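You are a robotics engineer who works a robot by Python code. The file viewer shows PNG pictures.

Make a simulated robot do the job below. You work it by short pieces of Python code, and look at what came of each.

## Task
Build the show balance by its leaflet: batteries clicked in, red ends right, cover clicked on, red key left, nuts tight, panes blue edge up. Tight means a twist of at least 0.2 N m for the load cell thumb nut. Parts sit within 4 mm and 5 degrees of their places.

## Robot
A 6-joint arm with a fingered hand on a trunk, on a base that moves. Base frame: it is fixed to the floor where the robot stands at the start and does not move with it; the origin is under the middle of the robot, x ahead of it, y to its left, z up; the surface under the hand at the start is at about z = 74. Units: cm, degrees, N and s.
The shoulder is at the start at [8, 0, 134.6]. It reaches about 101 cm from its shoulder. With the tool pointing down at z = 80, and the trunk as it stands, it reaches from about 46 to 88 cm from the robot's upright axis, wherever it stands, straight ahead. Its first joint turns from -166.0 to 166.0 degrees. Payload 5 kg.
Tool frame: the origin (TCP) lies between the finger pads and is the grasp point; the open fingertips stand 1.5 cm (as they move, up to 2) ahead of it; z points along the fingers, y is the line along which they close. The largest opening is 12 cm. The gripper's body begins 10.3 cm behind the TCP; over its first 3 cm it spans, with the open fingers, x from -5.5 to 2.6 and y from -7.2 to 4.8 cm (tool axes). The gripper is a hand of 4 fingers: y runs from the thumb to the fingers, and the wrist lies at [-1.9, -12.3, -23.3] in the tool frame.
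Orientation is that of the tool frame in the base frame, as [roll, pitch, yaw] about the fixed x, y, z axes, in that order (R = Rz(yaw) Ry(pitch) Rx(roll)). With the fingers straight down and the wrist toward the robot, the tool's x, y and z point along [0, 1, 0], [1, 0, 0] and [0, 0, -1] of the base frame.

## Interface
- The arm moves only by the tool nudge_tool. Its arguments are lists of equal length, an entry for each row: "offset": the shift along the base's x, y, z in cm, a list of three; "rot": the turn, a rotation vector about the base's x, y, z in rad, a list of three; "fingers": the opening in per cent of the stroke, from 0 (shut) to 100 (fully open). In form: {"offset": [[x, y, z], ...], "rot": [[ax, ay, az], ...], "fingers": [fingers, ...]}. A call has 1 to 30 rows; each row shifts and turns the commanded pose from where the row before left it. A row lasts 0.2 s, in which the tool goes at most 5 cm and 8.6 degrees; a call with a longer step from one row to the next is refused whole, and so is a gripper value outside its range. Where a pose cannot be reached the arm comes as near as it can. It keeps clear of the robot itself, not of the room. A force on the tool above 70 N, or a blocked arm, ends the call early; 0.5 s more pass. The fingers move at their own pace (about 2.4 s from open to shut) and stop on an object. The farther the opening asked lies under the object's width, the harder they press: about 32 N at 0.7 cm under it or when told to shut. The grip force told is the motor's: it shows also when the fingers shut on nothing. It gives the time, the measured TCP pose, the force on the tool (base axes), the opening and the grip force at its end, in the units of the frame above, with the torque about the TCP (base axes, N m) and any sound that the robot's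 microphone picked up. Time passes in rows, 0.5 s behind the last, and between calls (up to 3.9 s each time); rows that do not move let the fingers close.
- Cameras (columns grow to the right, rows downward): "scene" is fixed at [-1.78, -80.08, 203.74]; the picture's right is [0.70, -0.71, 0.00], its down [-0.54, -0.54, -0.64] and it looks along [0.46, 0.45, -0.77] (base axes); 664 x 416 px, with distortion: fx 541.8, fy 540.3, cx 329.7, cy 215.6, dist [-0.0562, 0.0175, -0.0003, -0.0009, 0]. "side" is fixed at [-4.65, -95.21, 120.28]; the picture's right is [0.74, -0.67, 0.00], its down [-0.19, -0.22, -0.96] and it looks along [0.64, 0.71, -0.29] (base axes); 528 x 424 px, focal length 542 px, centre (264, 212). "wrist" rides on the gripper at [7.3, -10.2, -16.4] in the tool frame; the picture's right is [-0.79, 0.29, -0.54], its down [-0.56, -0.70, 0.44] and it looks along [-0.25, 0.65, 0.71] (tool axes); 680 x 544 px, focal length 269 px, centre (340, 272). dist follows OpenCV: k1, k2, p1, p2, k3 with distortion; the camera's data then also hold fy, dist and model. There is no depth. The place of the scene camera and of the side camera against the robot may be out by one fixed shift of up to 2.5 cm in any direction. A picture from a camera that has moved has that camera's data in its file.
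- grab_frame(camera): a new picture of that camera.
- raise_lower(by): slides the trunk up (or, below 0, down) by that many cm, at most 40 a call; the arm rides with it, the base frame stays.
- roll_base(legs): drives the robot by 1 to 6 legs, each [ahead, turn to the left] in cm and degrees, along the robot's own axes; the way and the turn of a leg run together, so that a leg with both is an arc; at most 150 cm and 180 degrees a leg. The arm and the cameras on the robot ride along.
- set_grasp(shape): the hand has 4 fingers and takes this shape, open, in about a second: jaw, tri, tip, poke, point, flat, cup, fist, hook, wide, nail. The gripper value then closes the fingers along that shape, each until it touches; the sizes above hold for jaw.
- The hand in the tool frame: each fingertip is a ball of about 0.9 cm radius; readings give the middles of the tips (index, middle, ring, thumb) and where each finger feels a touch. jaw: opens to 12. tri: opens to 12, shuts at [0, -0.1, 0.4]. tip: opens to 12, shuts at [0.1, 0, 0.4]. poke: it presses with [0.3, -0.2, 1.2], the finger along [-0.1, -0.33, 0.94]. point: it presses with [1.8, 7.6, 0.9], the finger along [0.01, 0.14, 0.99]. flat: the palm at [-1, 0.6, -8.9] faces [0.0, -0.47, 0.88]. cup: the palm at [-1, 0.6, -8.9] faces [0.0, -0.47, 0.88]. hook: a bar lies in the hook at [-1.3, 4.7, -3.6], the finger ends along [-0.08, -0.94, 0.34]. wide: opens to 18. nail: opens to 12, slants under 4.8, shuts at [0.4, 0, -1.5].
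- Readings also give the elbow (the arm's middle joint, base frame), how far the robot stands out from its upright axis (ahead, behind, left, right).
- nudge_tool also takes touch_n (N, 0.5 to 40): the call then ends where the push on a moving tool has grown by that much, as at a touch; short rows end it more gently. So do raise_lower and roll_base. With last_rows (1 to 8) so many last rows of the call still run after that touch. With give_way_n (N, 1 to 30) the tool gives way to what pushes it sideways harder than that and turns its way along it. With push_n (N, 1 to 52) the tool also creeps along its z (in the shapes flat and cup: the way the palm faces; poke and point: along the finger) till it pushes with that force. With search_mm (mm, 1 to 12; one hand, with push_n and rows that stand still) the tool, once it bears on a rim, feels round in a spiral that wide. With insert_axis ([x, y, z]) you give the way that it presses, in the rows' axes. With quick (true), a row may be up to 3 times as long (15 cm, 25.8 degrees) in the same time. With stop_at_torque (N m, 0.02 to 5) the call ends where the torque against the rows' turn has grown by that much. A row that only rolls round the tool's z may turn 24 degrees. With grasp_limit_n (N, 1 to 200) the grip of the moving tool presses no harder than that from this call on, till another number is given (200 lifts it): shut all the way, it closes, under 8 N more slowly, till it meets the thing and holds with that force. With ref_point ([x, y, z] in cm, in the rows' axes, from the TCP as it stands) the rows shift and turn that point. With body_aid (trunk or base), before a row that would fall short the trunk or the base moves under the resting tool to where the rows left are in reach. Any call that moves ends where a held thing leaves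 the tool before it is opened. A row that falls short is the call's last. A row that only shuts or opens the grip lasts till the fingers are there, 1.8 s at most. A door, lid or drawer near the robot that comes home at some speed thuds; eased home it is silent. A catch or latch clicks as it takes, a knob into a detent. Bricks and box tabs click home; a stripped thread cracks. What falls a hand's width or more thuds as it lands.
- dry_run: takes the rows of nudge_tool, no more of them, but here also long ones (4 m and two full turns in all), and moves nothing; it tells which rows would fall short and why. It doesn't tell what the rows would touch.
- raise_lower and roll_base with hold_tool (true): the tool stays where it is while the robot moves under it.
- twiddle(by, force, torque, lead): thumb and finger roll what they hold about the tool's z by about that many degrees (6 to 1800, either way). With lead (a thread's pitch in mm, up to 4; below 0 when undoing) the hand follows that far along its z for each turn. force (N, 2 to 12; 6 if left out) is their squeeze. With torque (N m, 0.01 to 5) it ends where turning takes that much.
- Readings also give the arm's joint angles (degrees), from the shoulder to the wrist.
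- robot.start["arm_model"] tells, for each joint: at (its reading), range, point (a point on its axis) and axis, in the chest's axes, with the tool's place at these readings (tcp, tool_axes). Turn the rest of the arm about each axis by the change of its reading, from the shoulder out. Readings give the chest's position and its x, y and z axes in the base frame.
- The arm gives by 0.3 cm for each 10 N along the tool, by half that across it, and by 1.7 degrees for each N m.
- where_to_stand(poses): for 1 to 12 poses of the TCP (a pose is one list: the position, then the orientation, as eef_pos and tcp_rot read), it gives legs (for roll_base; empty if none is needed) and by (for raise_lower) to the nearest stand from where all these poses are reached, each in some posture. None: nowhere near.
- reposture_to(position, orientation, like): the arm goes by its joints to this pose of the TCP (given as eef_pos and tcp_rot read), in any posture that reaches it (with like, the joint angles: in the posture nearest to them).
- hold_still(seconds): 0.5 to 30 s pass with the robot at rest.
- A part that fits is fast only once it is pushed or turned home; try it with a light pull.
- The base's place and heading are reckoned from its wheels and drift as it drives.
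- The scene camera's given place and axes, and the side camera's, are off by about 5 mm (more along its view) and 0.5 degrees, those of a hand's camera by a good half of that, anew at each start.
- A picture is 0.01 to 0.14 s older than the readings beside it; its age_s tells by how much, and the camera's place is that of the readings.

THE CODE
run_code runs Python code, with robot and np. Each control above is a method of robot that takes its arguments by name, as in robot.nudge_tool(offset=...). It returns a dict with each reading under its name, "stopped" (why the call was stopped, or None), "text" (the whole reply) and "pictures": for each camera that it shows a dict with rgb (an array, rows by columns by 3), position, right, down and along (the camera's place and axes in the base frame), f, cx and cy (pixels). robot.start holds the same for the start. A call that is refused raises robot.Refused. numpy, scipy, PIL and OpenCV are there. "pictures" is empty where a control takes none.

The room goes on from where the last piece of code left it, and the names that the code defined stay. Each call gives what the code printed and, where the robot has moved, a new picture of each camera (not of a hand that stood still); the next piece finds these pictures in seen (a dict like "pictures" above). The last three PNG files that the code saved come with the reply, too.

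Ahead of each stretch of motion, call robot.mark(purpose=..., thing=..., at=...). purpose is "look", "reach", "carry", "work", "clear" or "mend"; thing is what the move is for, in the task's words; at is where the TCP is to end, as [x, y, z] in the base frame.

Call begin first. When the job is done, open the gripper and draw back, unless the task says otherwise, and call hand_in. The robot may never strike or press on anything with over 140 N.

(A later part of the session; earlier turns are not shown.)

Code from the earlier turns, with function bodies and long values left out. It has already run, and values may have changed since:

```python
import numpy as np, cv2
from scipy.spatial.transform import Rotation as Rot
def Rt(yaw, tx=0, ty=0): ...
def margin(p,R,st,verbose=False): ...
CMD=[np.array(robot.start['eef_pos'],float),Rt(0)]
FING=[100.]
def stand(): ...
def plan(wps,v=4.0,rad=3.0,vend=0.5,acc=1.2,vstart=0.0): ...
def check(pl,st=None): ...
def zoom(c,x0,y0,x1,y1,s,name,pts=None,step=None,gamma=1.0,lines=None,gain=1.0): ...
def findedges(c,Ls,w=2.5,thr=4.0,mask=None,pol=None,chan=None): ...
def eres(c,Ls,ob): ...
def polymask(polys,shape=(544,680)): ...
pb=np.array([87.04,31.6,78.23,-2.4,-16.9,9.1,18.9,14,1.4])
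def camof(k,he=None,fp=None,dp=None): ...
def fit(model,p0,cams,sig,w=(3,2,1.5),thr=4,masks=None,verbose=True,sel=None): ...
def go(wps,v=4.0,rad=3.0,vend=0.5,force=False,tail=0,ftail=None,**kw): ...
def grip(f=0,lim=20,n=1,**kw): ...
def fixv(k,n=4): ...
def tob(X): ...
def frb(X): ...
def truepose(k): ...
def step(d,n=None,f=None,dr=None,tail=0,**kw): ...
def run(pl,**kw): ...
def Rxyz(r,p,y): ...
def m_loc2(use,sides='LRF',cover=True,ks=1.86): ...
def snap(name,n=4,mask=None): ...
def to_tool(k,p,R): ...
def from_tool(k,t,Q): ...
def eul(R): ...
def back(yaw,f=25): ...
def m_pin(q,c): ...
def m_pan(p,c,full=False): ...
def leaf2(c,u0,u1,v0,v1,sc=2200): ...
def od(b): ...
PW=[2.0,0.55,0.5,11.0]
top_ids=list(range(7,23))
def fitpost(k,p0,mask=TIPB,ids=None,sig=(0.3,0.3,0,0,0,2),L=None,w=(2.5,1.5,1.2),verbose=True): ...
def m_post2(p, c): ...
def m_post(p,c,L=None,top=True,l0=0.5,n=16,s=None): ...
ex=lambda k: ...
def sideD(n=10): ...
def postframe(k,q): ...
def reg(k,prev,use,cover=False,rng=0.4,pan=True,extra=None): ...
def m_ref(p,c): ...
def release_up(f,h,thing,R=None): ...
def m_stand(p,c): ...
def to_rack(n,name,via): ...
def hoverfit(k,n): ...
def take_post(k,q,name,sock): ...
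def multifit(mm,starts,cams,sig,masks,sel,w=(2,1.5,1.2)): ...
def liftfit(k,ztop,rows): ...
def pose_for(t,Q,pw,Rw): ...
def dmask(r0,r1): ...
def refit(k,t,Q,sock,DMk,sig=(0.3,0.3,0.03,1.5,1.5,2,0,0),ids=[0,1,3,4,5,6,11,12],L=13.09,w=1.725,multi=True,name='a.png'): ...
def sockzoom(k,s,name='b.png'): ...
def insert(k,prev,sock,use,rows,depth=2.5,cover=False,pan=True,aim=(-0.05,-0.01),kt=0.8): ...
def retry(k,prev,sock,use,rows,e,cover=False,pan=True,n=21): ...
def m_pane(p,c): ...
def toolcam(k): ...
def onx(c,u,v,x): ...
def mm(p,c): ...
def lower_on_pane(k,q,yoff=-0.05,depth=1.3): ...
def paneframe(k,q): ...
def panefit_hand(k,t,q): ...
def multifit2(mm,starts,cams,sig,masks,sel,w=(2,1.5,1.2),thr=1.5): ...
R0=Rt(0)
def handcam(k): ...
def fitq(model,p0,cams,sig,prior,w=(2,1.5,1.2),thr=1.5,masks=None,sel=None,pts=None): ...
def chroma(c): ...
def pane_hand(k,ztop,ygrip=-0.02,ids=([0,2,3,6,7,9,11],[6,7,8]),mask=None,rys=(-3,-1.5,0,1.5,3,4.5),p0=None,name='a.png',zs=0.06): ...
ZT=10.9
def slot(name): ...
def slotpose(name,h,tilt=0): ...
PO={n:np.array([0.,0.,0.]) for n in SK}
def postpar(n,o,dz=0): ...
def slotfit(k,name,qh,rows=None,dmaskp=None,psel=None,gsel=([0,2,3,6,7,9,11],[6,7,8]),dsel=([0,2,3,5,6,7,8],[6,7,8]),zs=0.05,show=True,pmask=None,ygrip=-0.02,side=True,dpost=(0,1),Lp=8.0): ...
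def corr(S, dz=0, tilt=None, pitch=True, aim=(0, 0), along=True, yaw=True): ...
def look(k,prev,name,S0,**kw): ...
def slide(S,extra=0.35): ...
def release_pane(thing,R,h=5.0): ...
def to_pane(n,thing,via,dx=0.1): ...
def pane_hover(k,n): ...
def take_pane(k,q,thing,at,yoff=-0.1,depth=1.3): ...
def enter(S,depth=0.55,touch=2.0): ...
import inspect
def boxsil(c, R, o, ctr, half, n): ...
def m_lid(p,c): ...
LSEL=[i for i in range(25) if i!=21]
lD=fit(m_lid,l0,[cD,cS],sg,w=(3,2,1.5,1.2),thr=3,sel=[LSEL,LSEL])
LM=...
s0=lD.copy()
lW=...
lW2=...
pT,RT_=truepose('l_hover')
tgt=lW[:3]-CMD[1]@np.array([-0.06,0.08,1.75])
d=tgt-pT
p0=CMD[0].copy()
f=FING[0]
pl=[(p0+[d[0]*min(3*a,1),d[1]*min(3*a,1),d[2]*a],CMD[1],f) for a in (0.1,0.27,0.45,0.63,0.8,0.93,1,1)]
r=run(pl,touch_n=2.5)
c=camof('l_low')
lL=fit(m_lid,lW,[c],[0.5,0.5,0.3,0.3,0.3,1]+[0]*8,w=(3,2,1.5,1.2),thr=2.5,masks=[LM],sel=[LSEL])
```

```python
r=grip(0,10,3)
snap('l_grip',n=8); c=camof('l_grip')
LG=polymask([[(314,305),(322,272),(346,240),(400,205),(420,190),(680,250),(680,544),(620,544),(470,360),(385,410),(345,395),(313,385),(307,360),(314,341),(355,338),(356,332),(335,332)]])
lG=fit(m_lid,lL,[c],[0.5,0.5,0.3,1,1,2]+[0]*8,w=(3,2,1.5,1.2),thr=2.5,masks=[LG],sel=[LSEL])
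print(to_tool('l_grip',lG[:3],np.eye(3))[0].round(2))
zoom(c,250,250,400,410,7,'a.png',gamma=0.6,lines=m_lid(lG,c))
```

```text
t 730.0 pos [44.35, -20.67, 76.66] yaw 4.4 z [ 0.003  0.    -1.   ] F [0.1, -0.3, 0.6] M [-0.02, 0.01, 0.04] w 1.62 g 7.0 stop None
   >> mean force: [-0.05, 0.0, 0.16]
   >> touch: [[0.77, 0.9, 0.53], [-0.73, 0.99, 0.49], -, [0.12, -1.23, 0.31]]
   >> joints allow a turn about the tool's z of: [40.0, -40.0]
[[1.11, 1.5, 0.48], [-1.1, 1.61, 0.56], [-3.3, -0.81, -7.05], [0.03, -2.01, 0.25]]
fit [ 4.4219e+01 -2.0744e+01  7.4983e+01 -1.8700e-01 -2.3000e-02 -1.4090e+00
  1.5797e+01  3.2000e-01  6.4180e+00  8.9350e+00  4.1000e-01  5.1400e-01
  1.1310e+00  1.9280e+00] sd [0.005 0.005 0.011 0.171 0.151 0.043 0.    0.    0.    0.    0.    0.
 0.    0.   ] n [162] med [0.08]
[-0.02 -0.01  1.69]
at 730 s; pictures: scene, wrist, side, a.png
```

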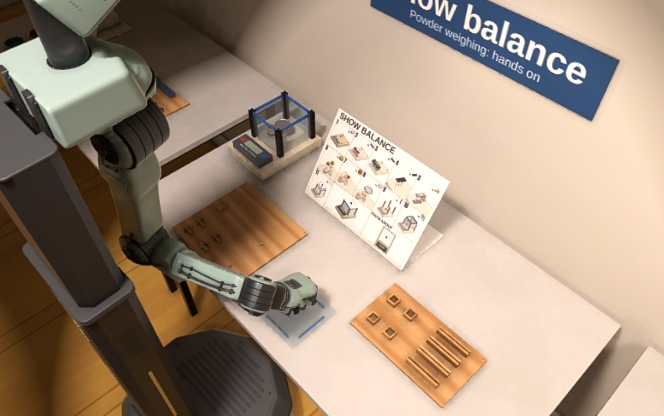

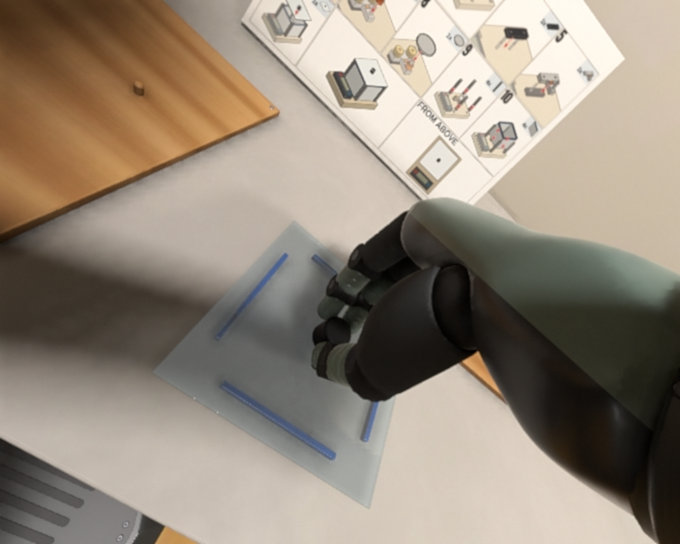

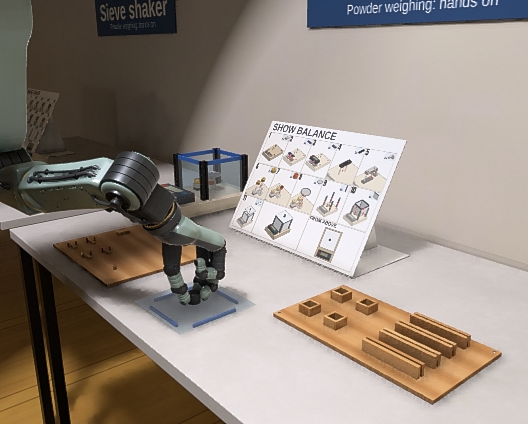

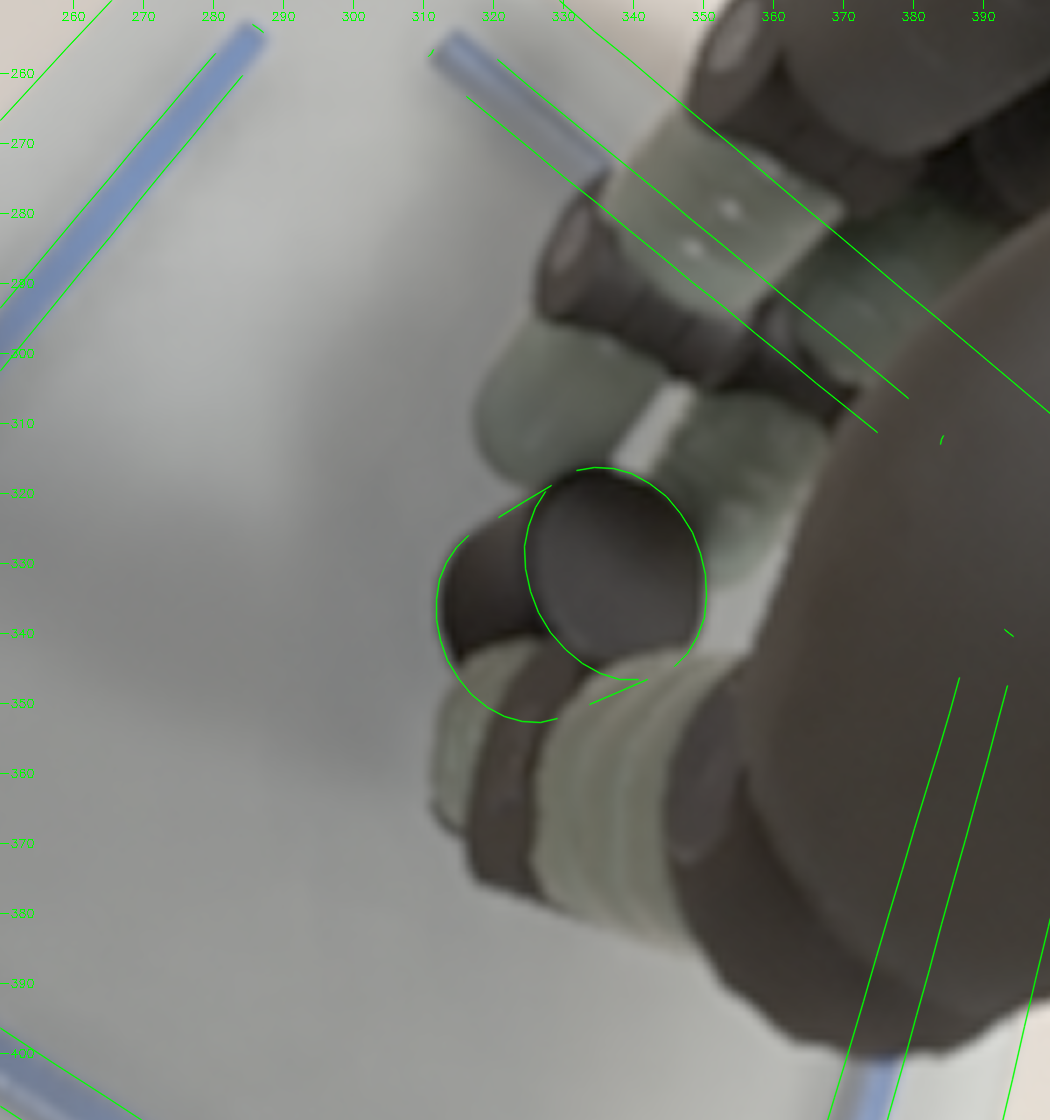

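```python
pc=frb([0,0,ZT]); print(pc)
robot.mark(purpose='carry',thing='lid',at=[87.1,31.6,90.9])
p0=CMD[0].copy()
r=run([(p0+[0,0,z],CMD[1],0) for z in (0,0.2,0.6,1.2,2.0,2.8,3.3)],touch_n=8); print(r['fingertips'])
snap('l_lift',n=8,mask=LG)
def lid_hand(k,q0,name='a.png',mask=None,sig=(0.3,0.3,0.3,2,2,2)):
    c=handcam(k); q=fit(m_lid,q0,[c],list(sig)+[0]*8,w=(3,2,1.5,1.2),thr=2.5,masks=[LG if mask is None else mask],sel=[LSEL],verbose=False)
    o=findedges(c,m_lid(q,c),1.2,2.5,LG if mask is None else mask)
    print('lid in hand',q[:6].round(2),'n',len(o),'med %.2f'%np.median(np.abs(eres(c,m_lid(q,c),o))))
    if name: zoom(c,140,200,430,520,3.6,name,gamma=0.8,lines=m_lid(q,c))
    return q,R0.T@q[:3],R0.T@Rxyz(*q[3:6])
t,Q=to_tool('l_grip',lG[:3],Rxyz(*lG[3:6])); lh0=np.r_[R0@t,eul(R0@Q),lG[6:]]; print(lh0[:6].round(2))
lh,tL,QL=lid_hand('l_lift',lh0)
```

```text
[87.49007678 31.41686597 88.89491031]
t 732.1 pos [44.2, -20.65, 80.1] yaw 4.4 z [ 0.002 -0.002 -1.   ] F [-0.7, -0.4, -1.3] M [0.01, 0.02, -0.02] w 1.62 g 9.7 stop None
   >> touch: [[0.66, 0.97, 0.44], [-0.72, 1.02, 0.47], -, [0.07, -1.16, 0.29]]
   >> joints allow a turn about the tool's z of: [40.0, -30.0]
   cmd [ 44.22 -20.69  80.02] err [-0.02  0.04  0.08]
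[[1.1, 1.45, 0.43], [-1.13, 1.44, 0.46], [-3.37, -0.53, -7.79], [0.01, -1.98, 0.33]]
[-0.01 -0.02 -1.69 -0.12  0.11 -5.73]
lid in hand [ 0.02  0.   -1.69  0.7  -0.22 -6.54] n 167 med 0.11
at 732 s; pictures: scene, wrist, side, a.png
```

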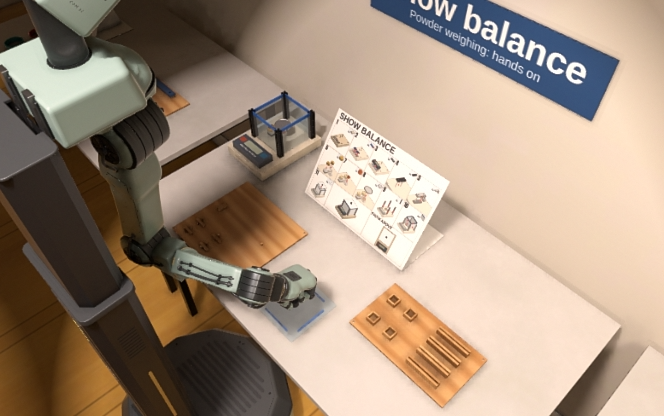

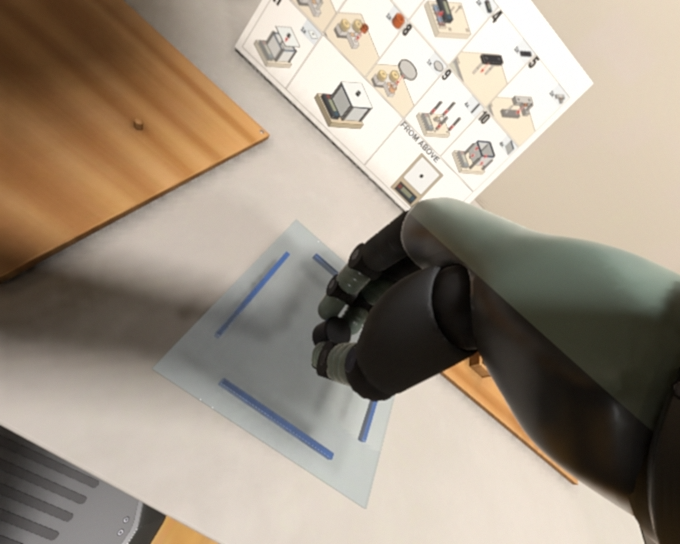

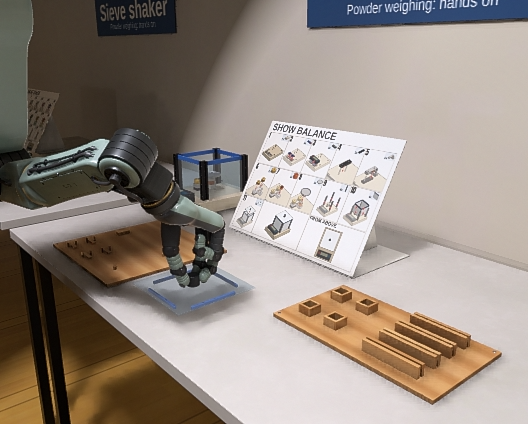

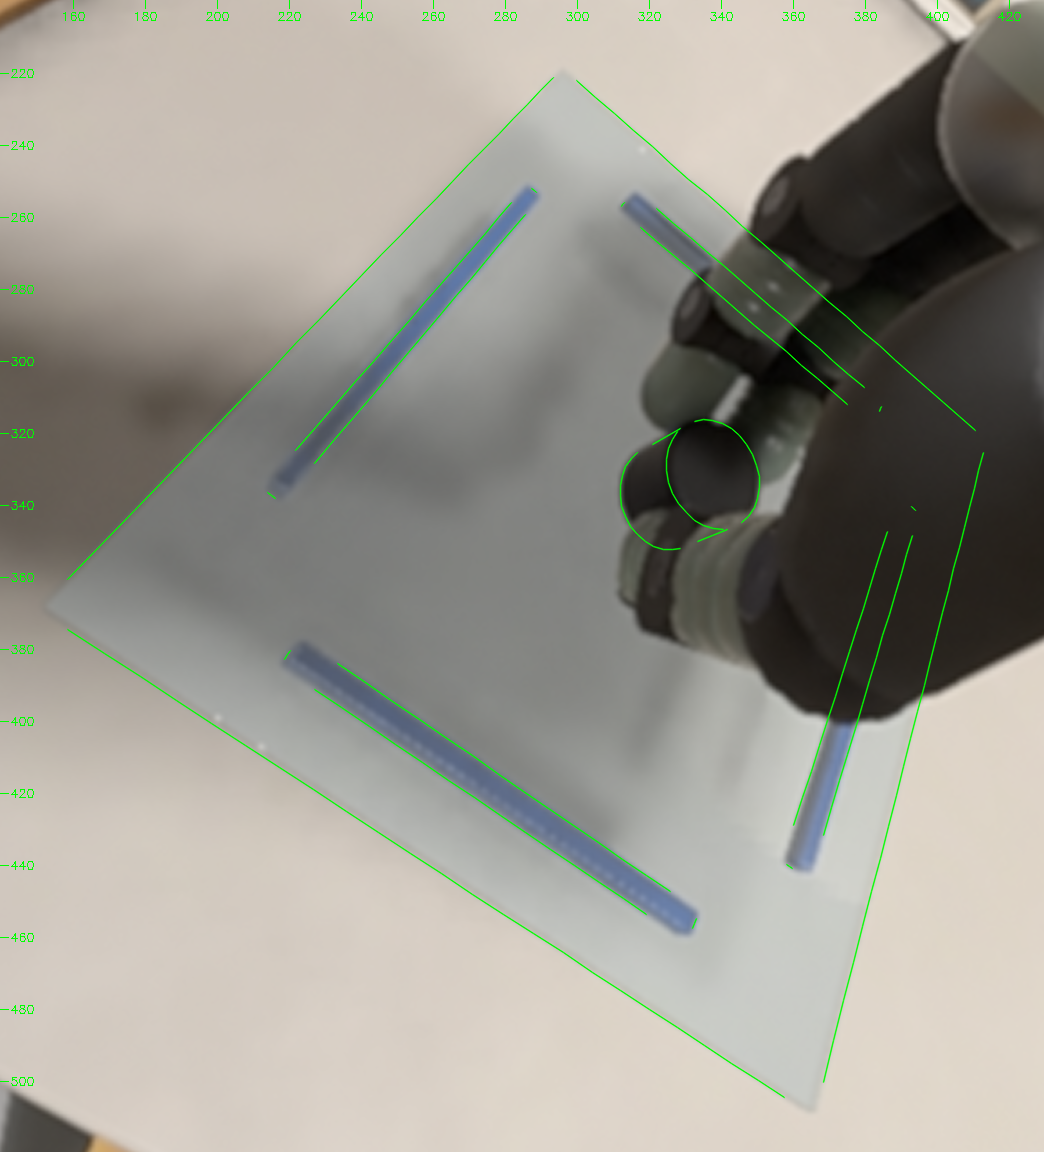

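```python
RB=Rxyz(0,0,pb[3])
pE,RE=pose_for(tL,QL,frb([0,0,ZT+0.32+0.5+0.8]),RB); print(pE.round(2),eul(RE@R0.T).round(2))
wps=[(np.array([54,-21.5,84.0]),Rt(4),0),(np.array([65,-10,89.0]),Rt(5),0),(np.array([73,16,94.3]),Rt(4),0),(pE+[-3,-3,1.8],RE,0),(pE+[0,0,0.9],RE,0),(pE,RE,0)]
pl=plan(wps,3.8,7,0.5); ok=check(pl); print(np.array([p for p,_,_ in pl]).round(1))
if ok and min(margin(p,R,stand()) for p,R,f in pl)>4:
    r=go(wps,v=3.8,rad=7,tail=2); print(r['fingertips'])
    snap('l_over',n=10,mask=LG)
    lh,tL,QL=lid_hand('l_over',lh)
```

```text
[87.11 31.65 92.27] [-0.67  0.3   3.64]
rows 23 min margin 7.5 at 1; every row is in reach
[[ 45.2 -20.8  80.4]
 [ 47.3 -20.9  81.3]
 [ 50.4 -20.9  82.6]
 [ 53.8 -20.   84. ]
 [ 56.8 -18.2  85.3]
 [ 59.5 -15.8  86.5]
 [ 61.8 -13.1  87.6]
 [ 63.9 -10.2  88.6]
 [ 65.6  -7.   89.5]
 [ 67.   -3.6  90.3]
 [ 68.1  -0.   91. ]
 [ 69.2   3.5  91.8]
 [ 70.2   7.   92.5]
 [ 71.4  10.5  93.2]
 [ 72.8  13.9  93.7]
 [ 74.6  17.2  94.1]
 [ 76.8  20.3  94.2]
 [ 79.2  23.1  94.2]
 [ 81.8  25.9  94. ]
 [ 84.   28.4  93.8]
 [ 85.7  30.3  93.5]
 [ 86.9  31.4  93. ]
 [ 87.1  31.7  92.3]]
rows 25 min margin 7.5 at 1; every row is in reach
t 737.1 pos [87.19, 31.62, 92.14] yaw 4.1 z [-0.008 -0.015 -1.   ] F [-0.9, 0.2, -1.0] M [0.04, 0.0, 0.01] w 1.6 g 9.9 stop None
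   >> mean force: [-0.2, -0.1, -1.46]
   >> touch: [[0.71, 0.91, 0.39], [-0.85, 0.97, 0.41], -, [-0.03, -1.12, 0.36]]
   >> joints allow a turn about the tool's z of: [80.0, -110.0]
   cmd [87.11 31.65 92.27] err [ 0.08 -0.03 -0.13]
[[1.23, 1.57, 0.46], [-1.24, 1.48, 0.54], [-3.37, -0.53, -7.79], [0.01, -1.98, 0.33]]
lid in hand [ 0.07 -0.1  -1.84  1.23  0.54 -6.45] n 137 med 0.39
at 737 s; pictures: scene, wrist, side, a.png
```

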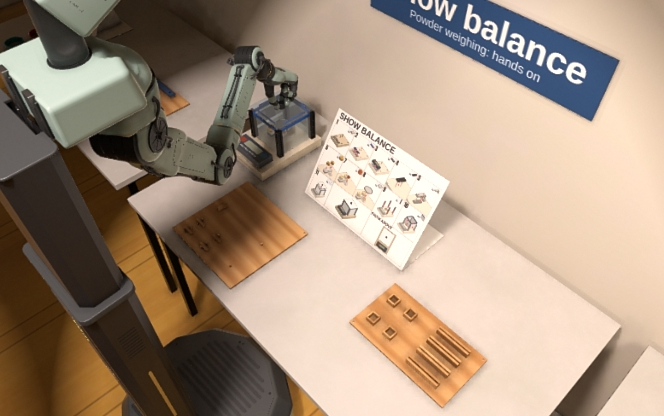

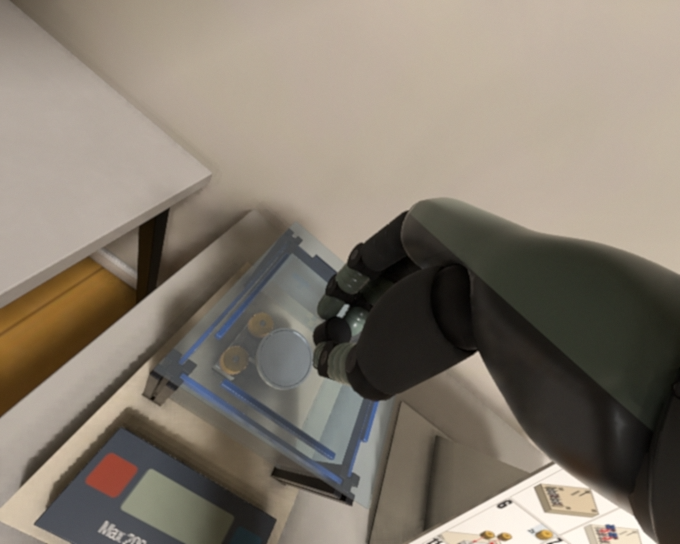

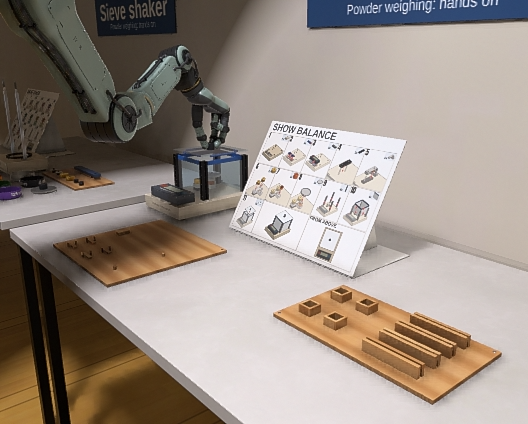

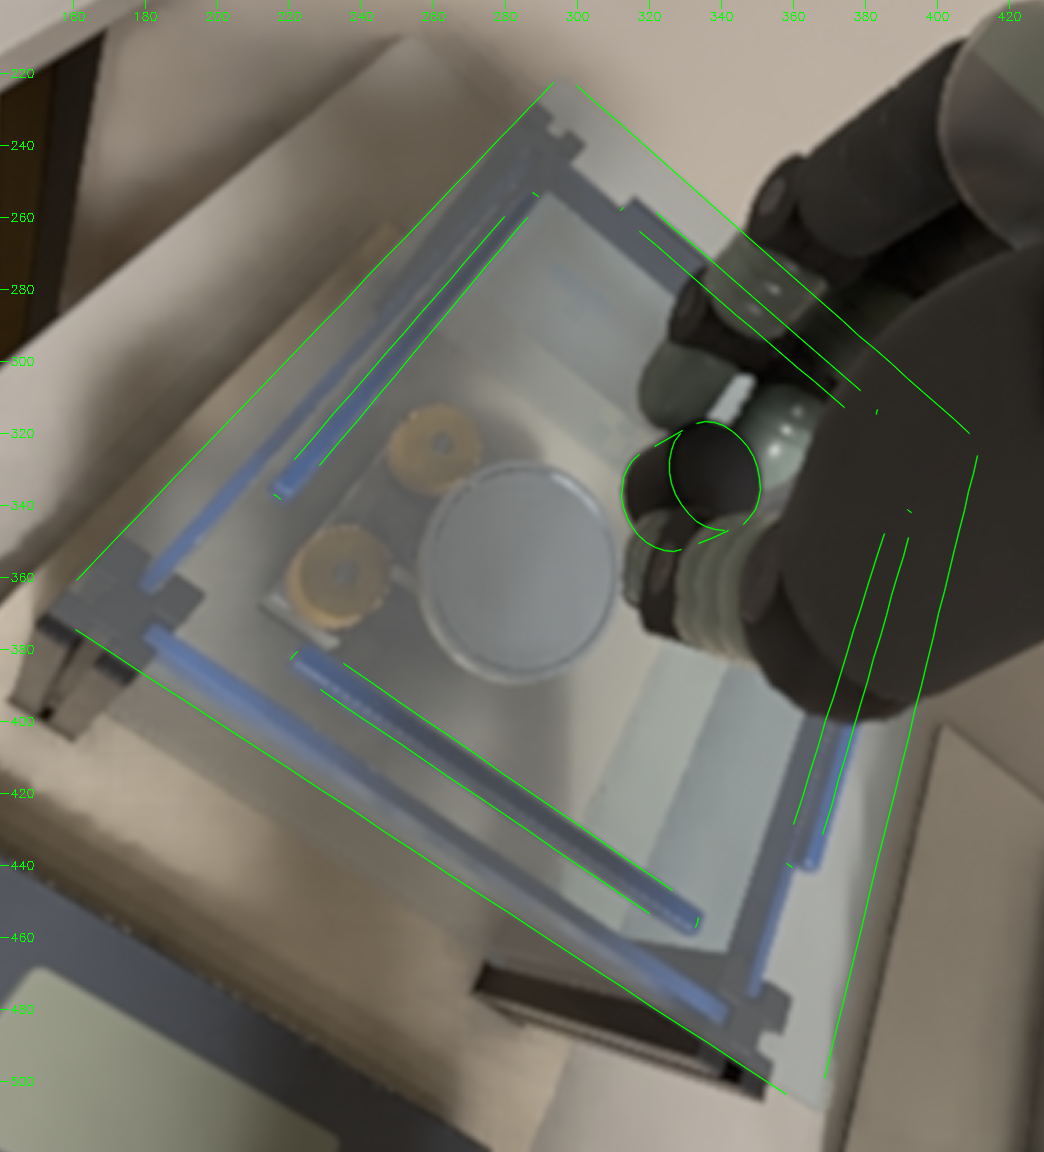

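```python
print(PO, PW)
lh_lift,_,_=lid_hand('l_lift',lh0,name=None)
def lid_hand2(k,q0,name='a.png'):
    c=handcam(k); best=None
    pr=lambda q:np.r_[(q[:2]-q0[:2])/0.08,(q[2]-q0[2])/0.08,(q[3:6]-q0[3:6])/1.0]
    for dz in(0,-0.05):
      for dyaw in(-0.5,0,0.5):
        s=q0.copy(); s[2]+=dz; s[5]+=dyaw
        res=fitq(m_lid,s,[c,chroma(c)],[0.1]*3+[1]*3+[0]*8,pr,w=(2.0,1.5,1.2),thr=2.0,masks=[LG,LG],sel=[LSEL,[0,1,2,3]])
        if best is None or res[1]>best[1]: best=res
    q,sc,sd=best; print('lid in hand',q[:6].round(2),'sd',sd[:6].round(2),'score %.0f'%sc)
    if name: zoom(c,140,200,430,520,4.2,name,gamma=0.8,lines=m_lid(q,c))
    return q,R0.T@q[:3],R0.T@Rxyz(*q[3:6])
lh,tL,QL=lid_hand2('l_over',lh_lift)
c=reg('l_over','g4_rel',(),cover=True,rng=0.5)
def posts_lines(c,ns=('kFL','kNL','kNR')):
    out=[]
    for n in ns:
        L_=m_post(postpar(n,PO[n]),c,L=9.5); out+=[L_[i] for i in [0,1]+top_ids]
    return out
zoom(c,130,200,400,520,4.2,'b.png',gamma=0.8,lines=posts_lines(c)+m_loc2((),'LRF',True)+ex('l_over'))
```

```text
{'kFL': array([ 0.05386185, -0.01732365, -1.94093358]), 'kFR': array([ 0.03483145, -0.11651907,  0.03235132]), 'kNR': array([ 0.04299021, -0.03179276,  0.22855031]), 'kNL': array([ 0.04672194,  0.02686899, -0.21103799])} [1.71, 0.42, 0.5, 11.0]
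lid in hand [ 0.02  0.   -1.69  0.7  -0.22 -6.54] n 167 med 0.11
lid in hand [ 0.06 -0.08 -1.74  0.3   0.9  -6.5 ] sd [0.01 0.01 0.01 0.24 0.21 0.06] score 121
loc l_over [ 0.362 -0.149 -0.123] [-0.42 -0.26 -0.34] sd [0.021 0.022 0.02 ] n 159 med 0.12
at 737 s; pictures: a.png, b.png
```

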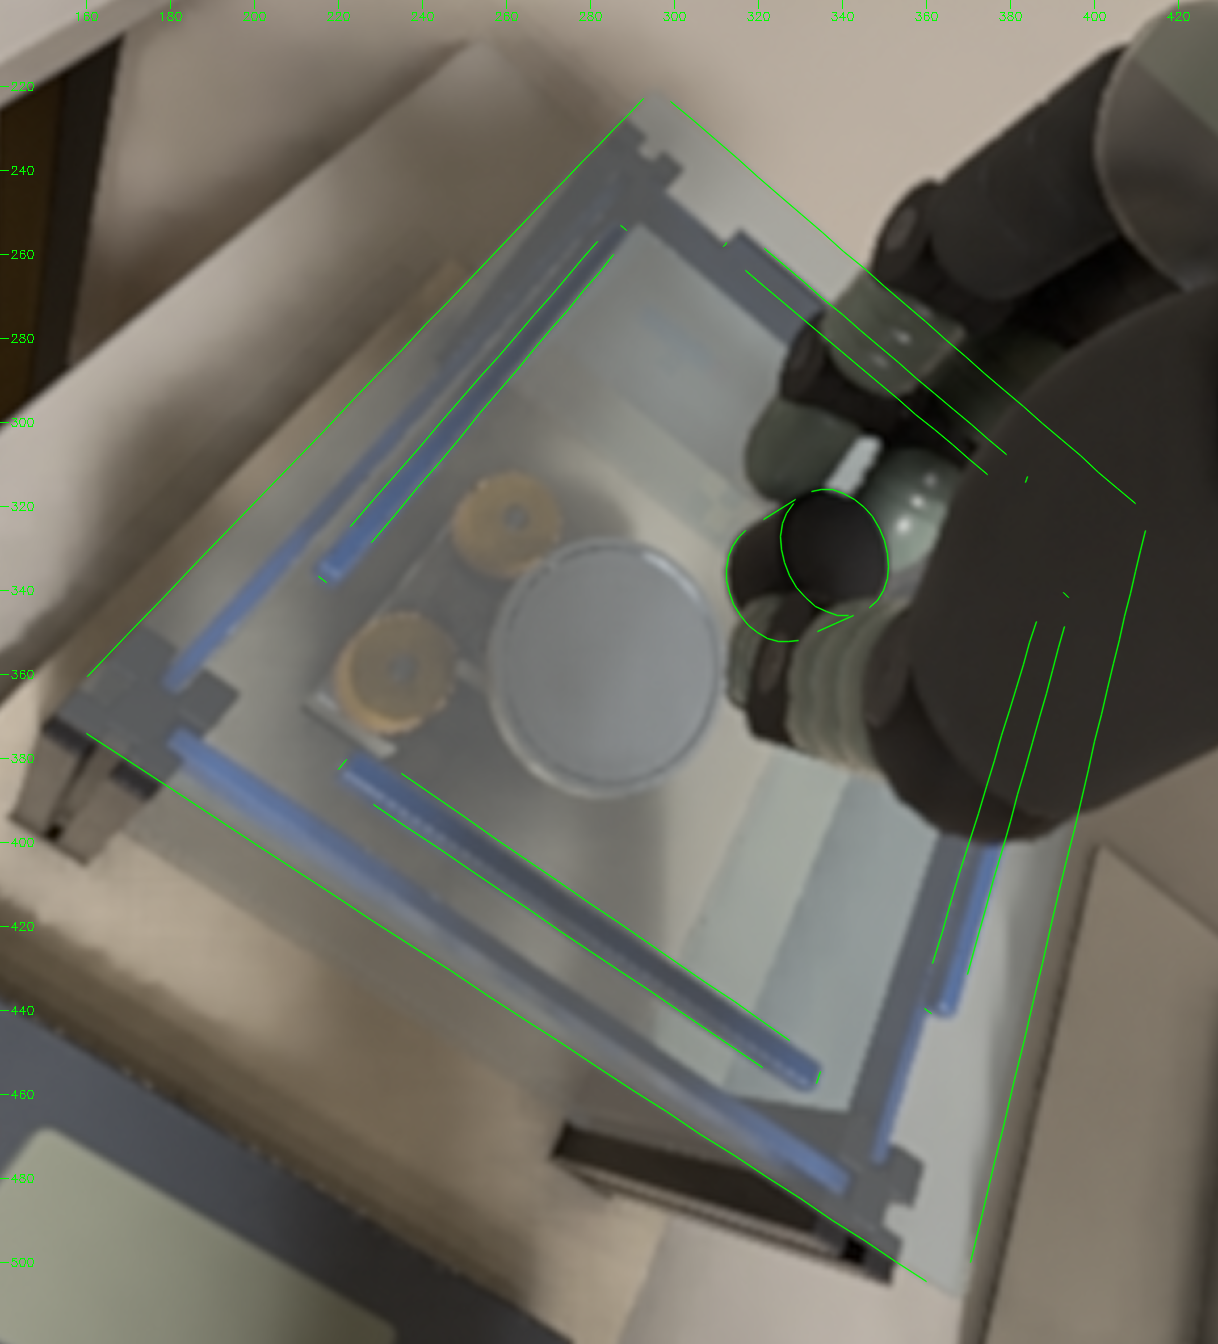

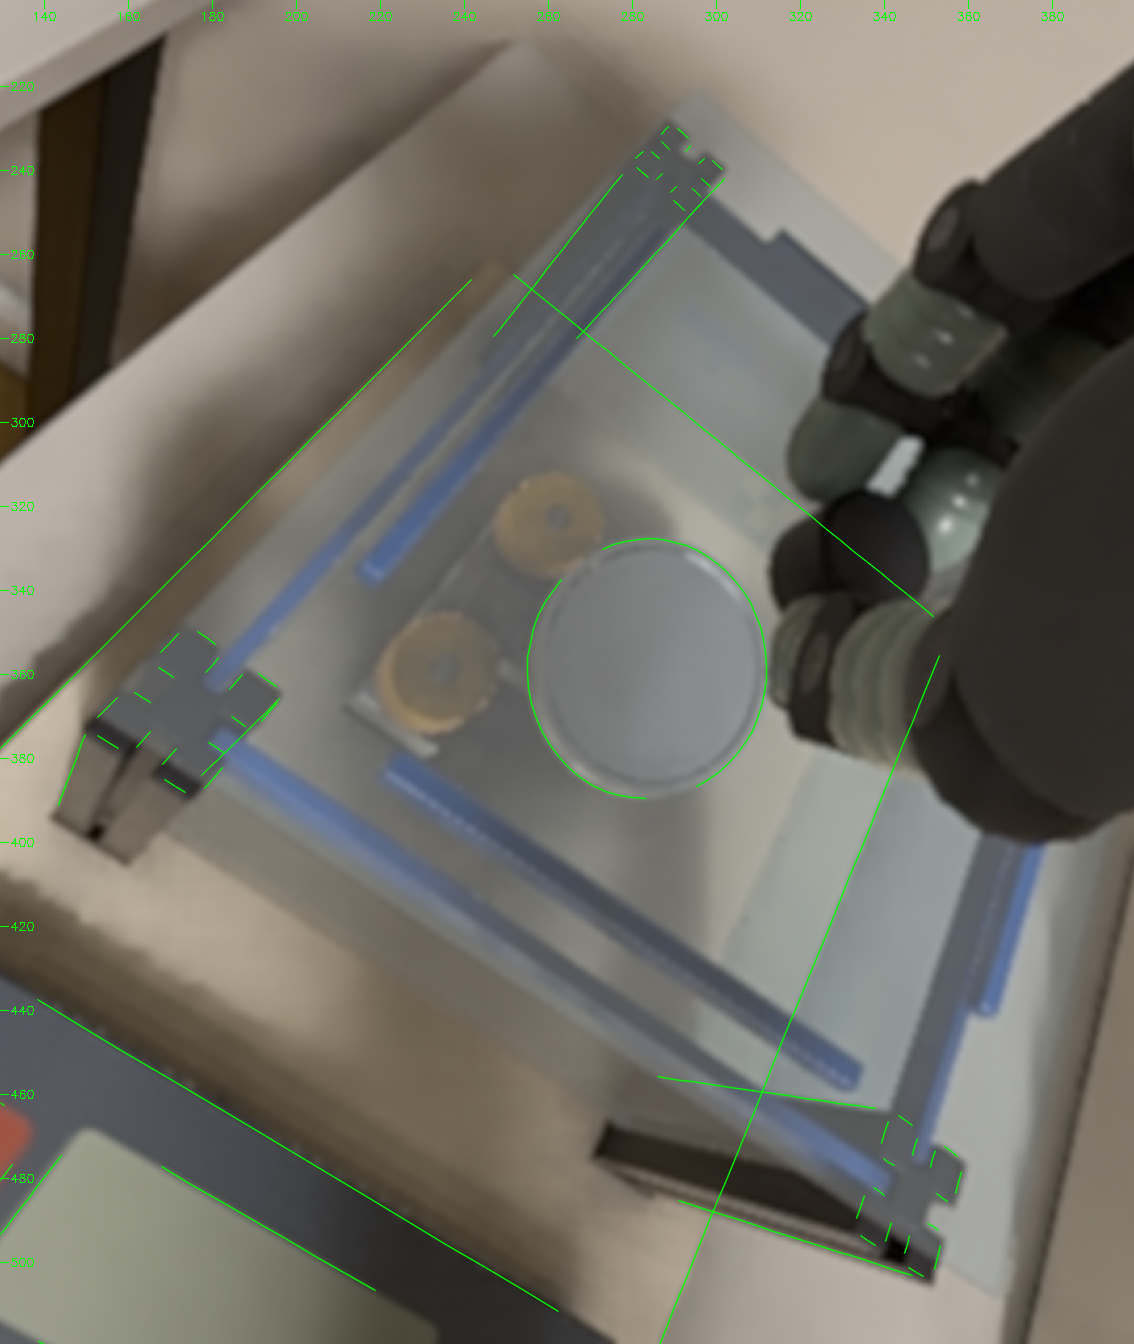

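```python
def lid_rel(k,tL,QL):
    pL,RL=from_tool(k,tL,QL); b=tob(pL); e=eul(RB.T@RL); print('lid on base axes',np.round(b,2),'plate underside over posts %.2f'%(b[2]-0.32-ZT),'tilt/yaw',e.round(2)); return pL,RL
pL,RL=lid_rel('l_over',tL,QL)
cen=np.mean([postpar(n,PO[n])[:3] for n in PO],0); print('post centre',tob(cen).round(2))
cD=sideD(20); lw=np.r_[pL,eul(RL),lh[6:]]
zoom(cD,165,125,260,175,14,'a.png',gamma=0.8,lines=m_lid(lw,cD)); zoom(cD,165,125,260,175,14,'b.png',gamma=0.8)
```

```text
lid on base axes [ 1.400e-01 -1.000e-02  1.246e+01] plate underside over posts 1.24 tilt/yaw [-0.96  0.86  0.12]
post centre [ 0.04 -0.03 10.9 ]
at 737 s; pictures: a.png, b.png
```

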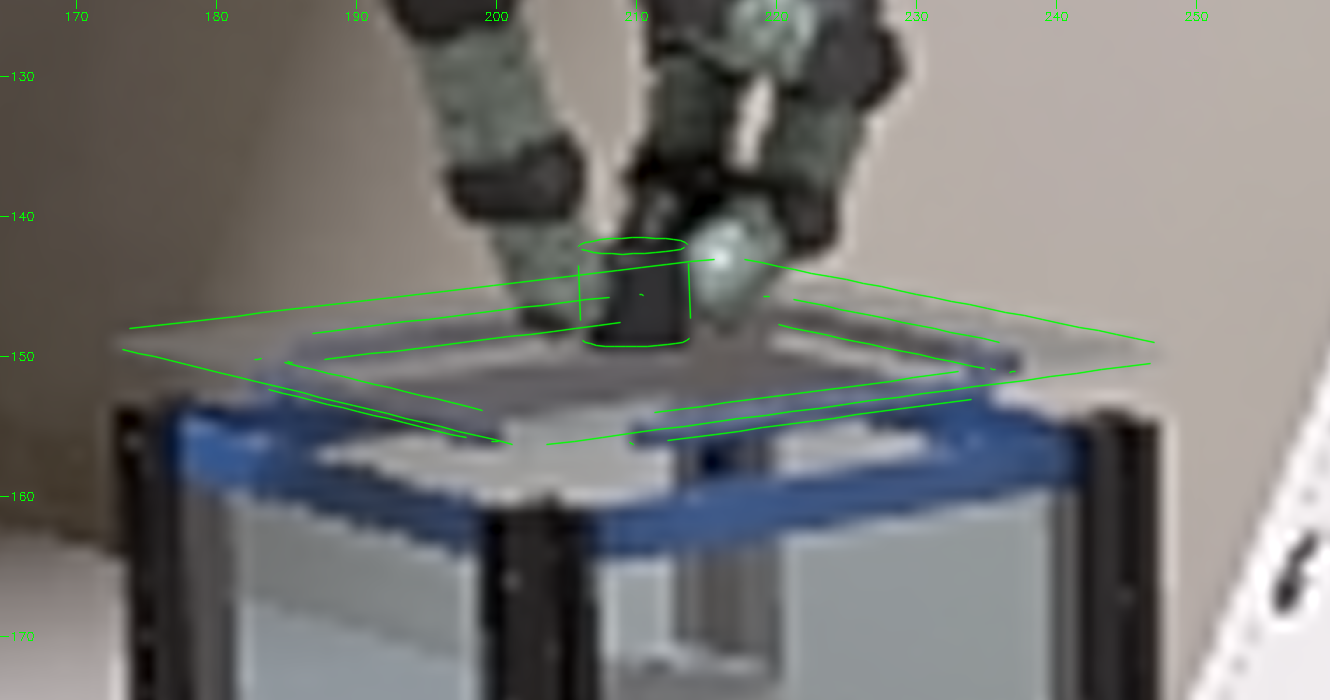

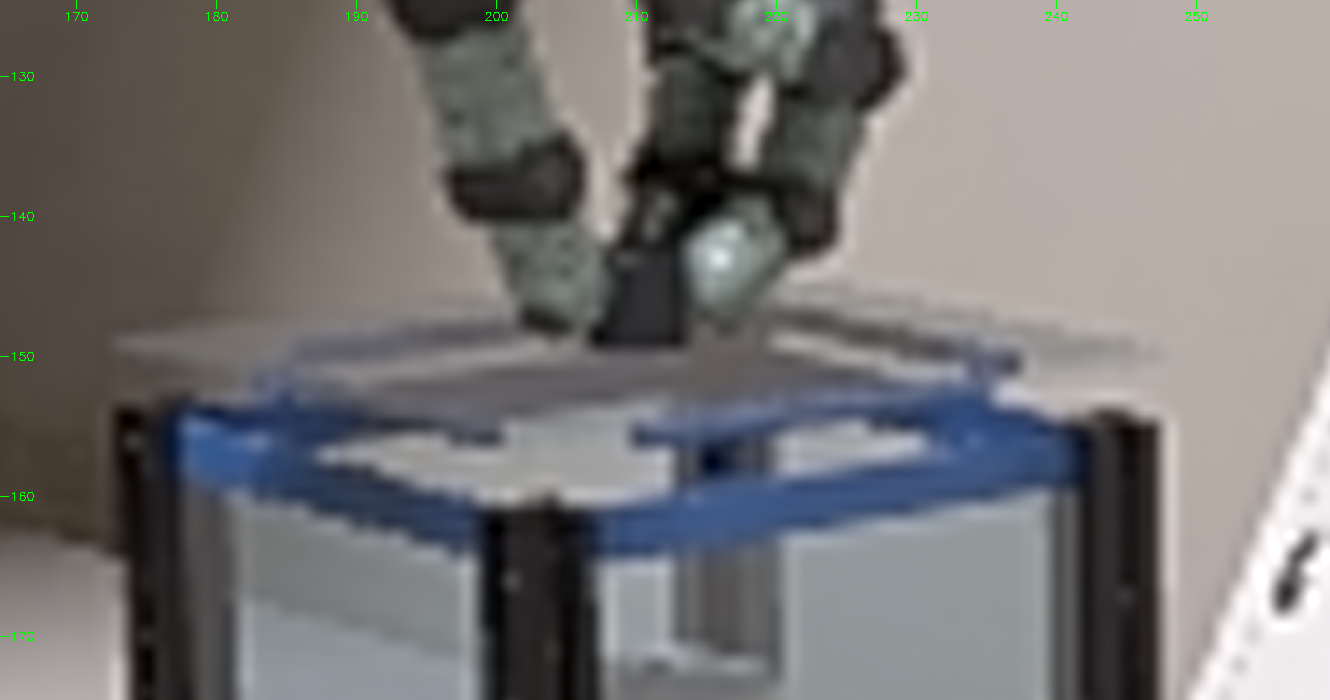

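```python
pT,RT_=truepose('l_over'); w=RB@np.array([0.9,-0.8,-0.1]); Rd=Rot.from_rotvec(np.radians(w)).as_matrix()
tg=frb([0.03,-0.02,ZT+0.32+0.8]); dp=tg+Rd@(pT-pL)-pT; print(dp.round(2))
pl=step(dp,n=3,dr=w); p1,R1,_=pl[-1]
r=run(pl+[(p1-[0,0,0.1*(i+1)],R1,0) for i in range(12)],touch_n=2.5); print(r['fingertips'])
snap('l_down',n=10,mask=LG); lh,tL,QL=lid_hand2('l_down',lh)
c=reg('l_down','l_over',(),cover=True,rng=0.4); pL,RL=lid_rel('l_down',tL,QL)
cD=sideD(20); zoom(cD,165,125,260,175,14,'b.png',gamma=0.8)
```

```text
[-0.13 -0.03 -0.44]
t 740.3 pos [87.08, 31.68, 91.13] yaw 3.6 z [ 0.01   0.001 -1.   ] F [-0.7, -0.7, 1.2] M [-0.01, -0.01, -0.01] w 1.61 g 10.5 stop stopped in row 13: the force on the tool changed by as much as was asked; the commanded pose now lies on the row's line, as far along as the tool got
   >> touch: [[0.68, 0.98, 0.37], [-0.68, 0.89, 0.44], -, [0.12, -1.17, 0.32]]
   >> joints allow a turn about the tool's z of: [80.0, -110.0]
   >> stopped in row 13: the force on the tool changed by as much as was asked; the commanded pose now lies on the row's line, as far along as the tool got
[[1.15, 1.46, 0.49], [-1.2, 1.51, 0.41], [-3.37, -0.53, -7.79], [0.01, -1.98, 0.33]]
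lid in hand [ 0.04 -0.05 -1.72 -0.07  0.76 -7.15] sd [0.01 0.01 0.01 0.25 0.21 0.06] score 116
loc l_down [ 0.274 -0.288  0.008] [-0.35 -0.29 -0.3 ] sd [0.019 0.021 0.021] n 147 med 0.13
lid on base axes [2.000e-02 1.000e-02 1.134e+01] plate underside over posts 0.12 tilt/yaw [-0.36 -0.02 -0.9 ]
at 740 s; pictures: scene, wrist, side, a.png, b.png
```

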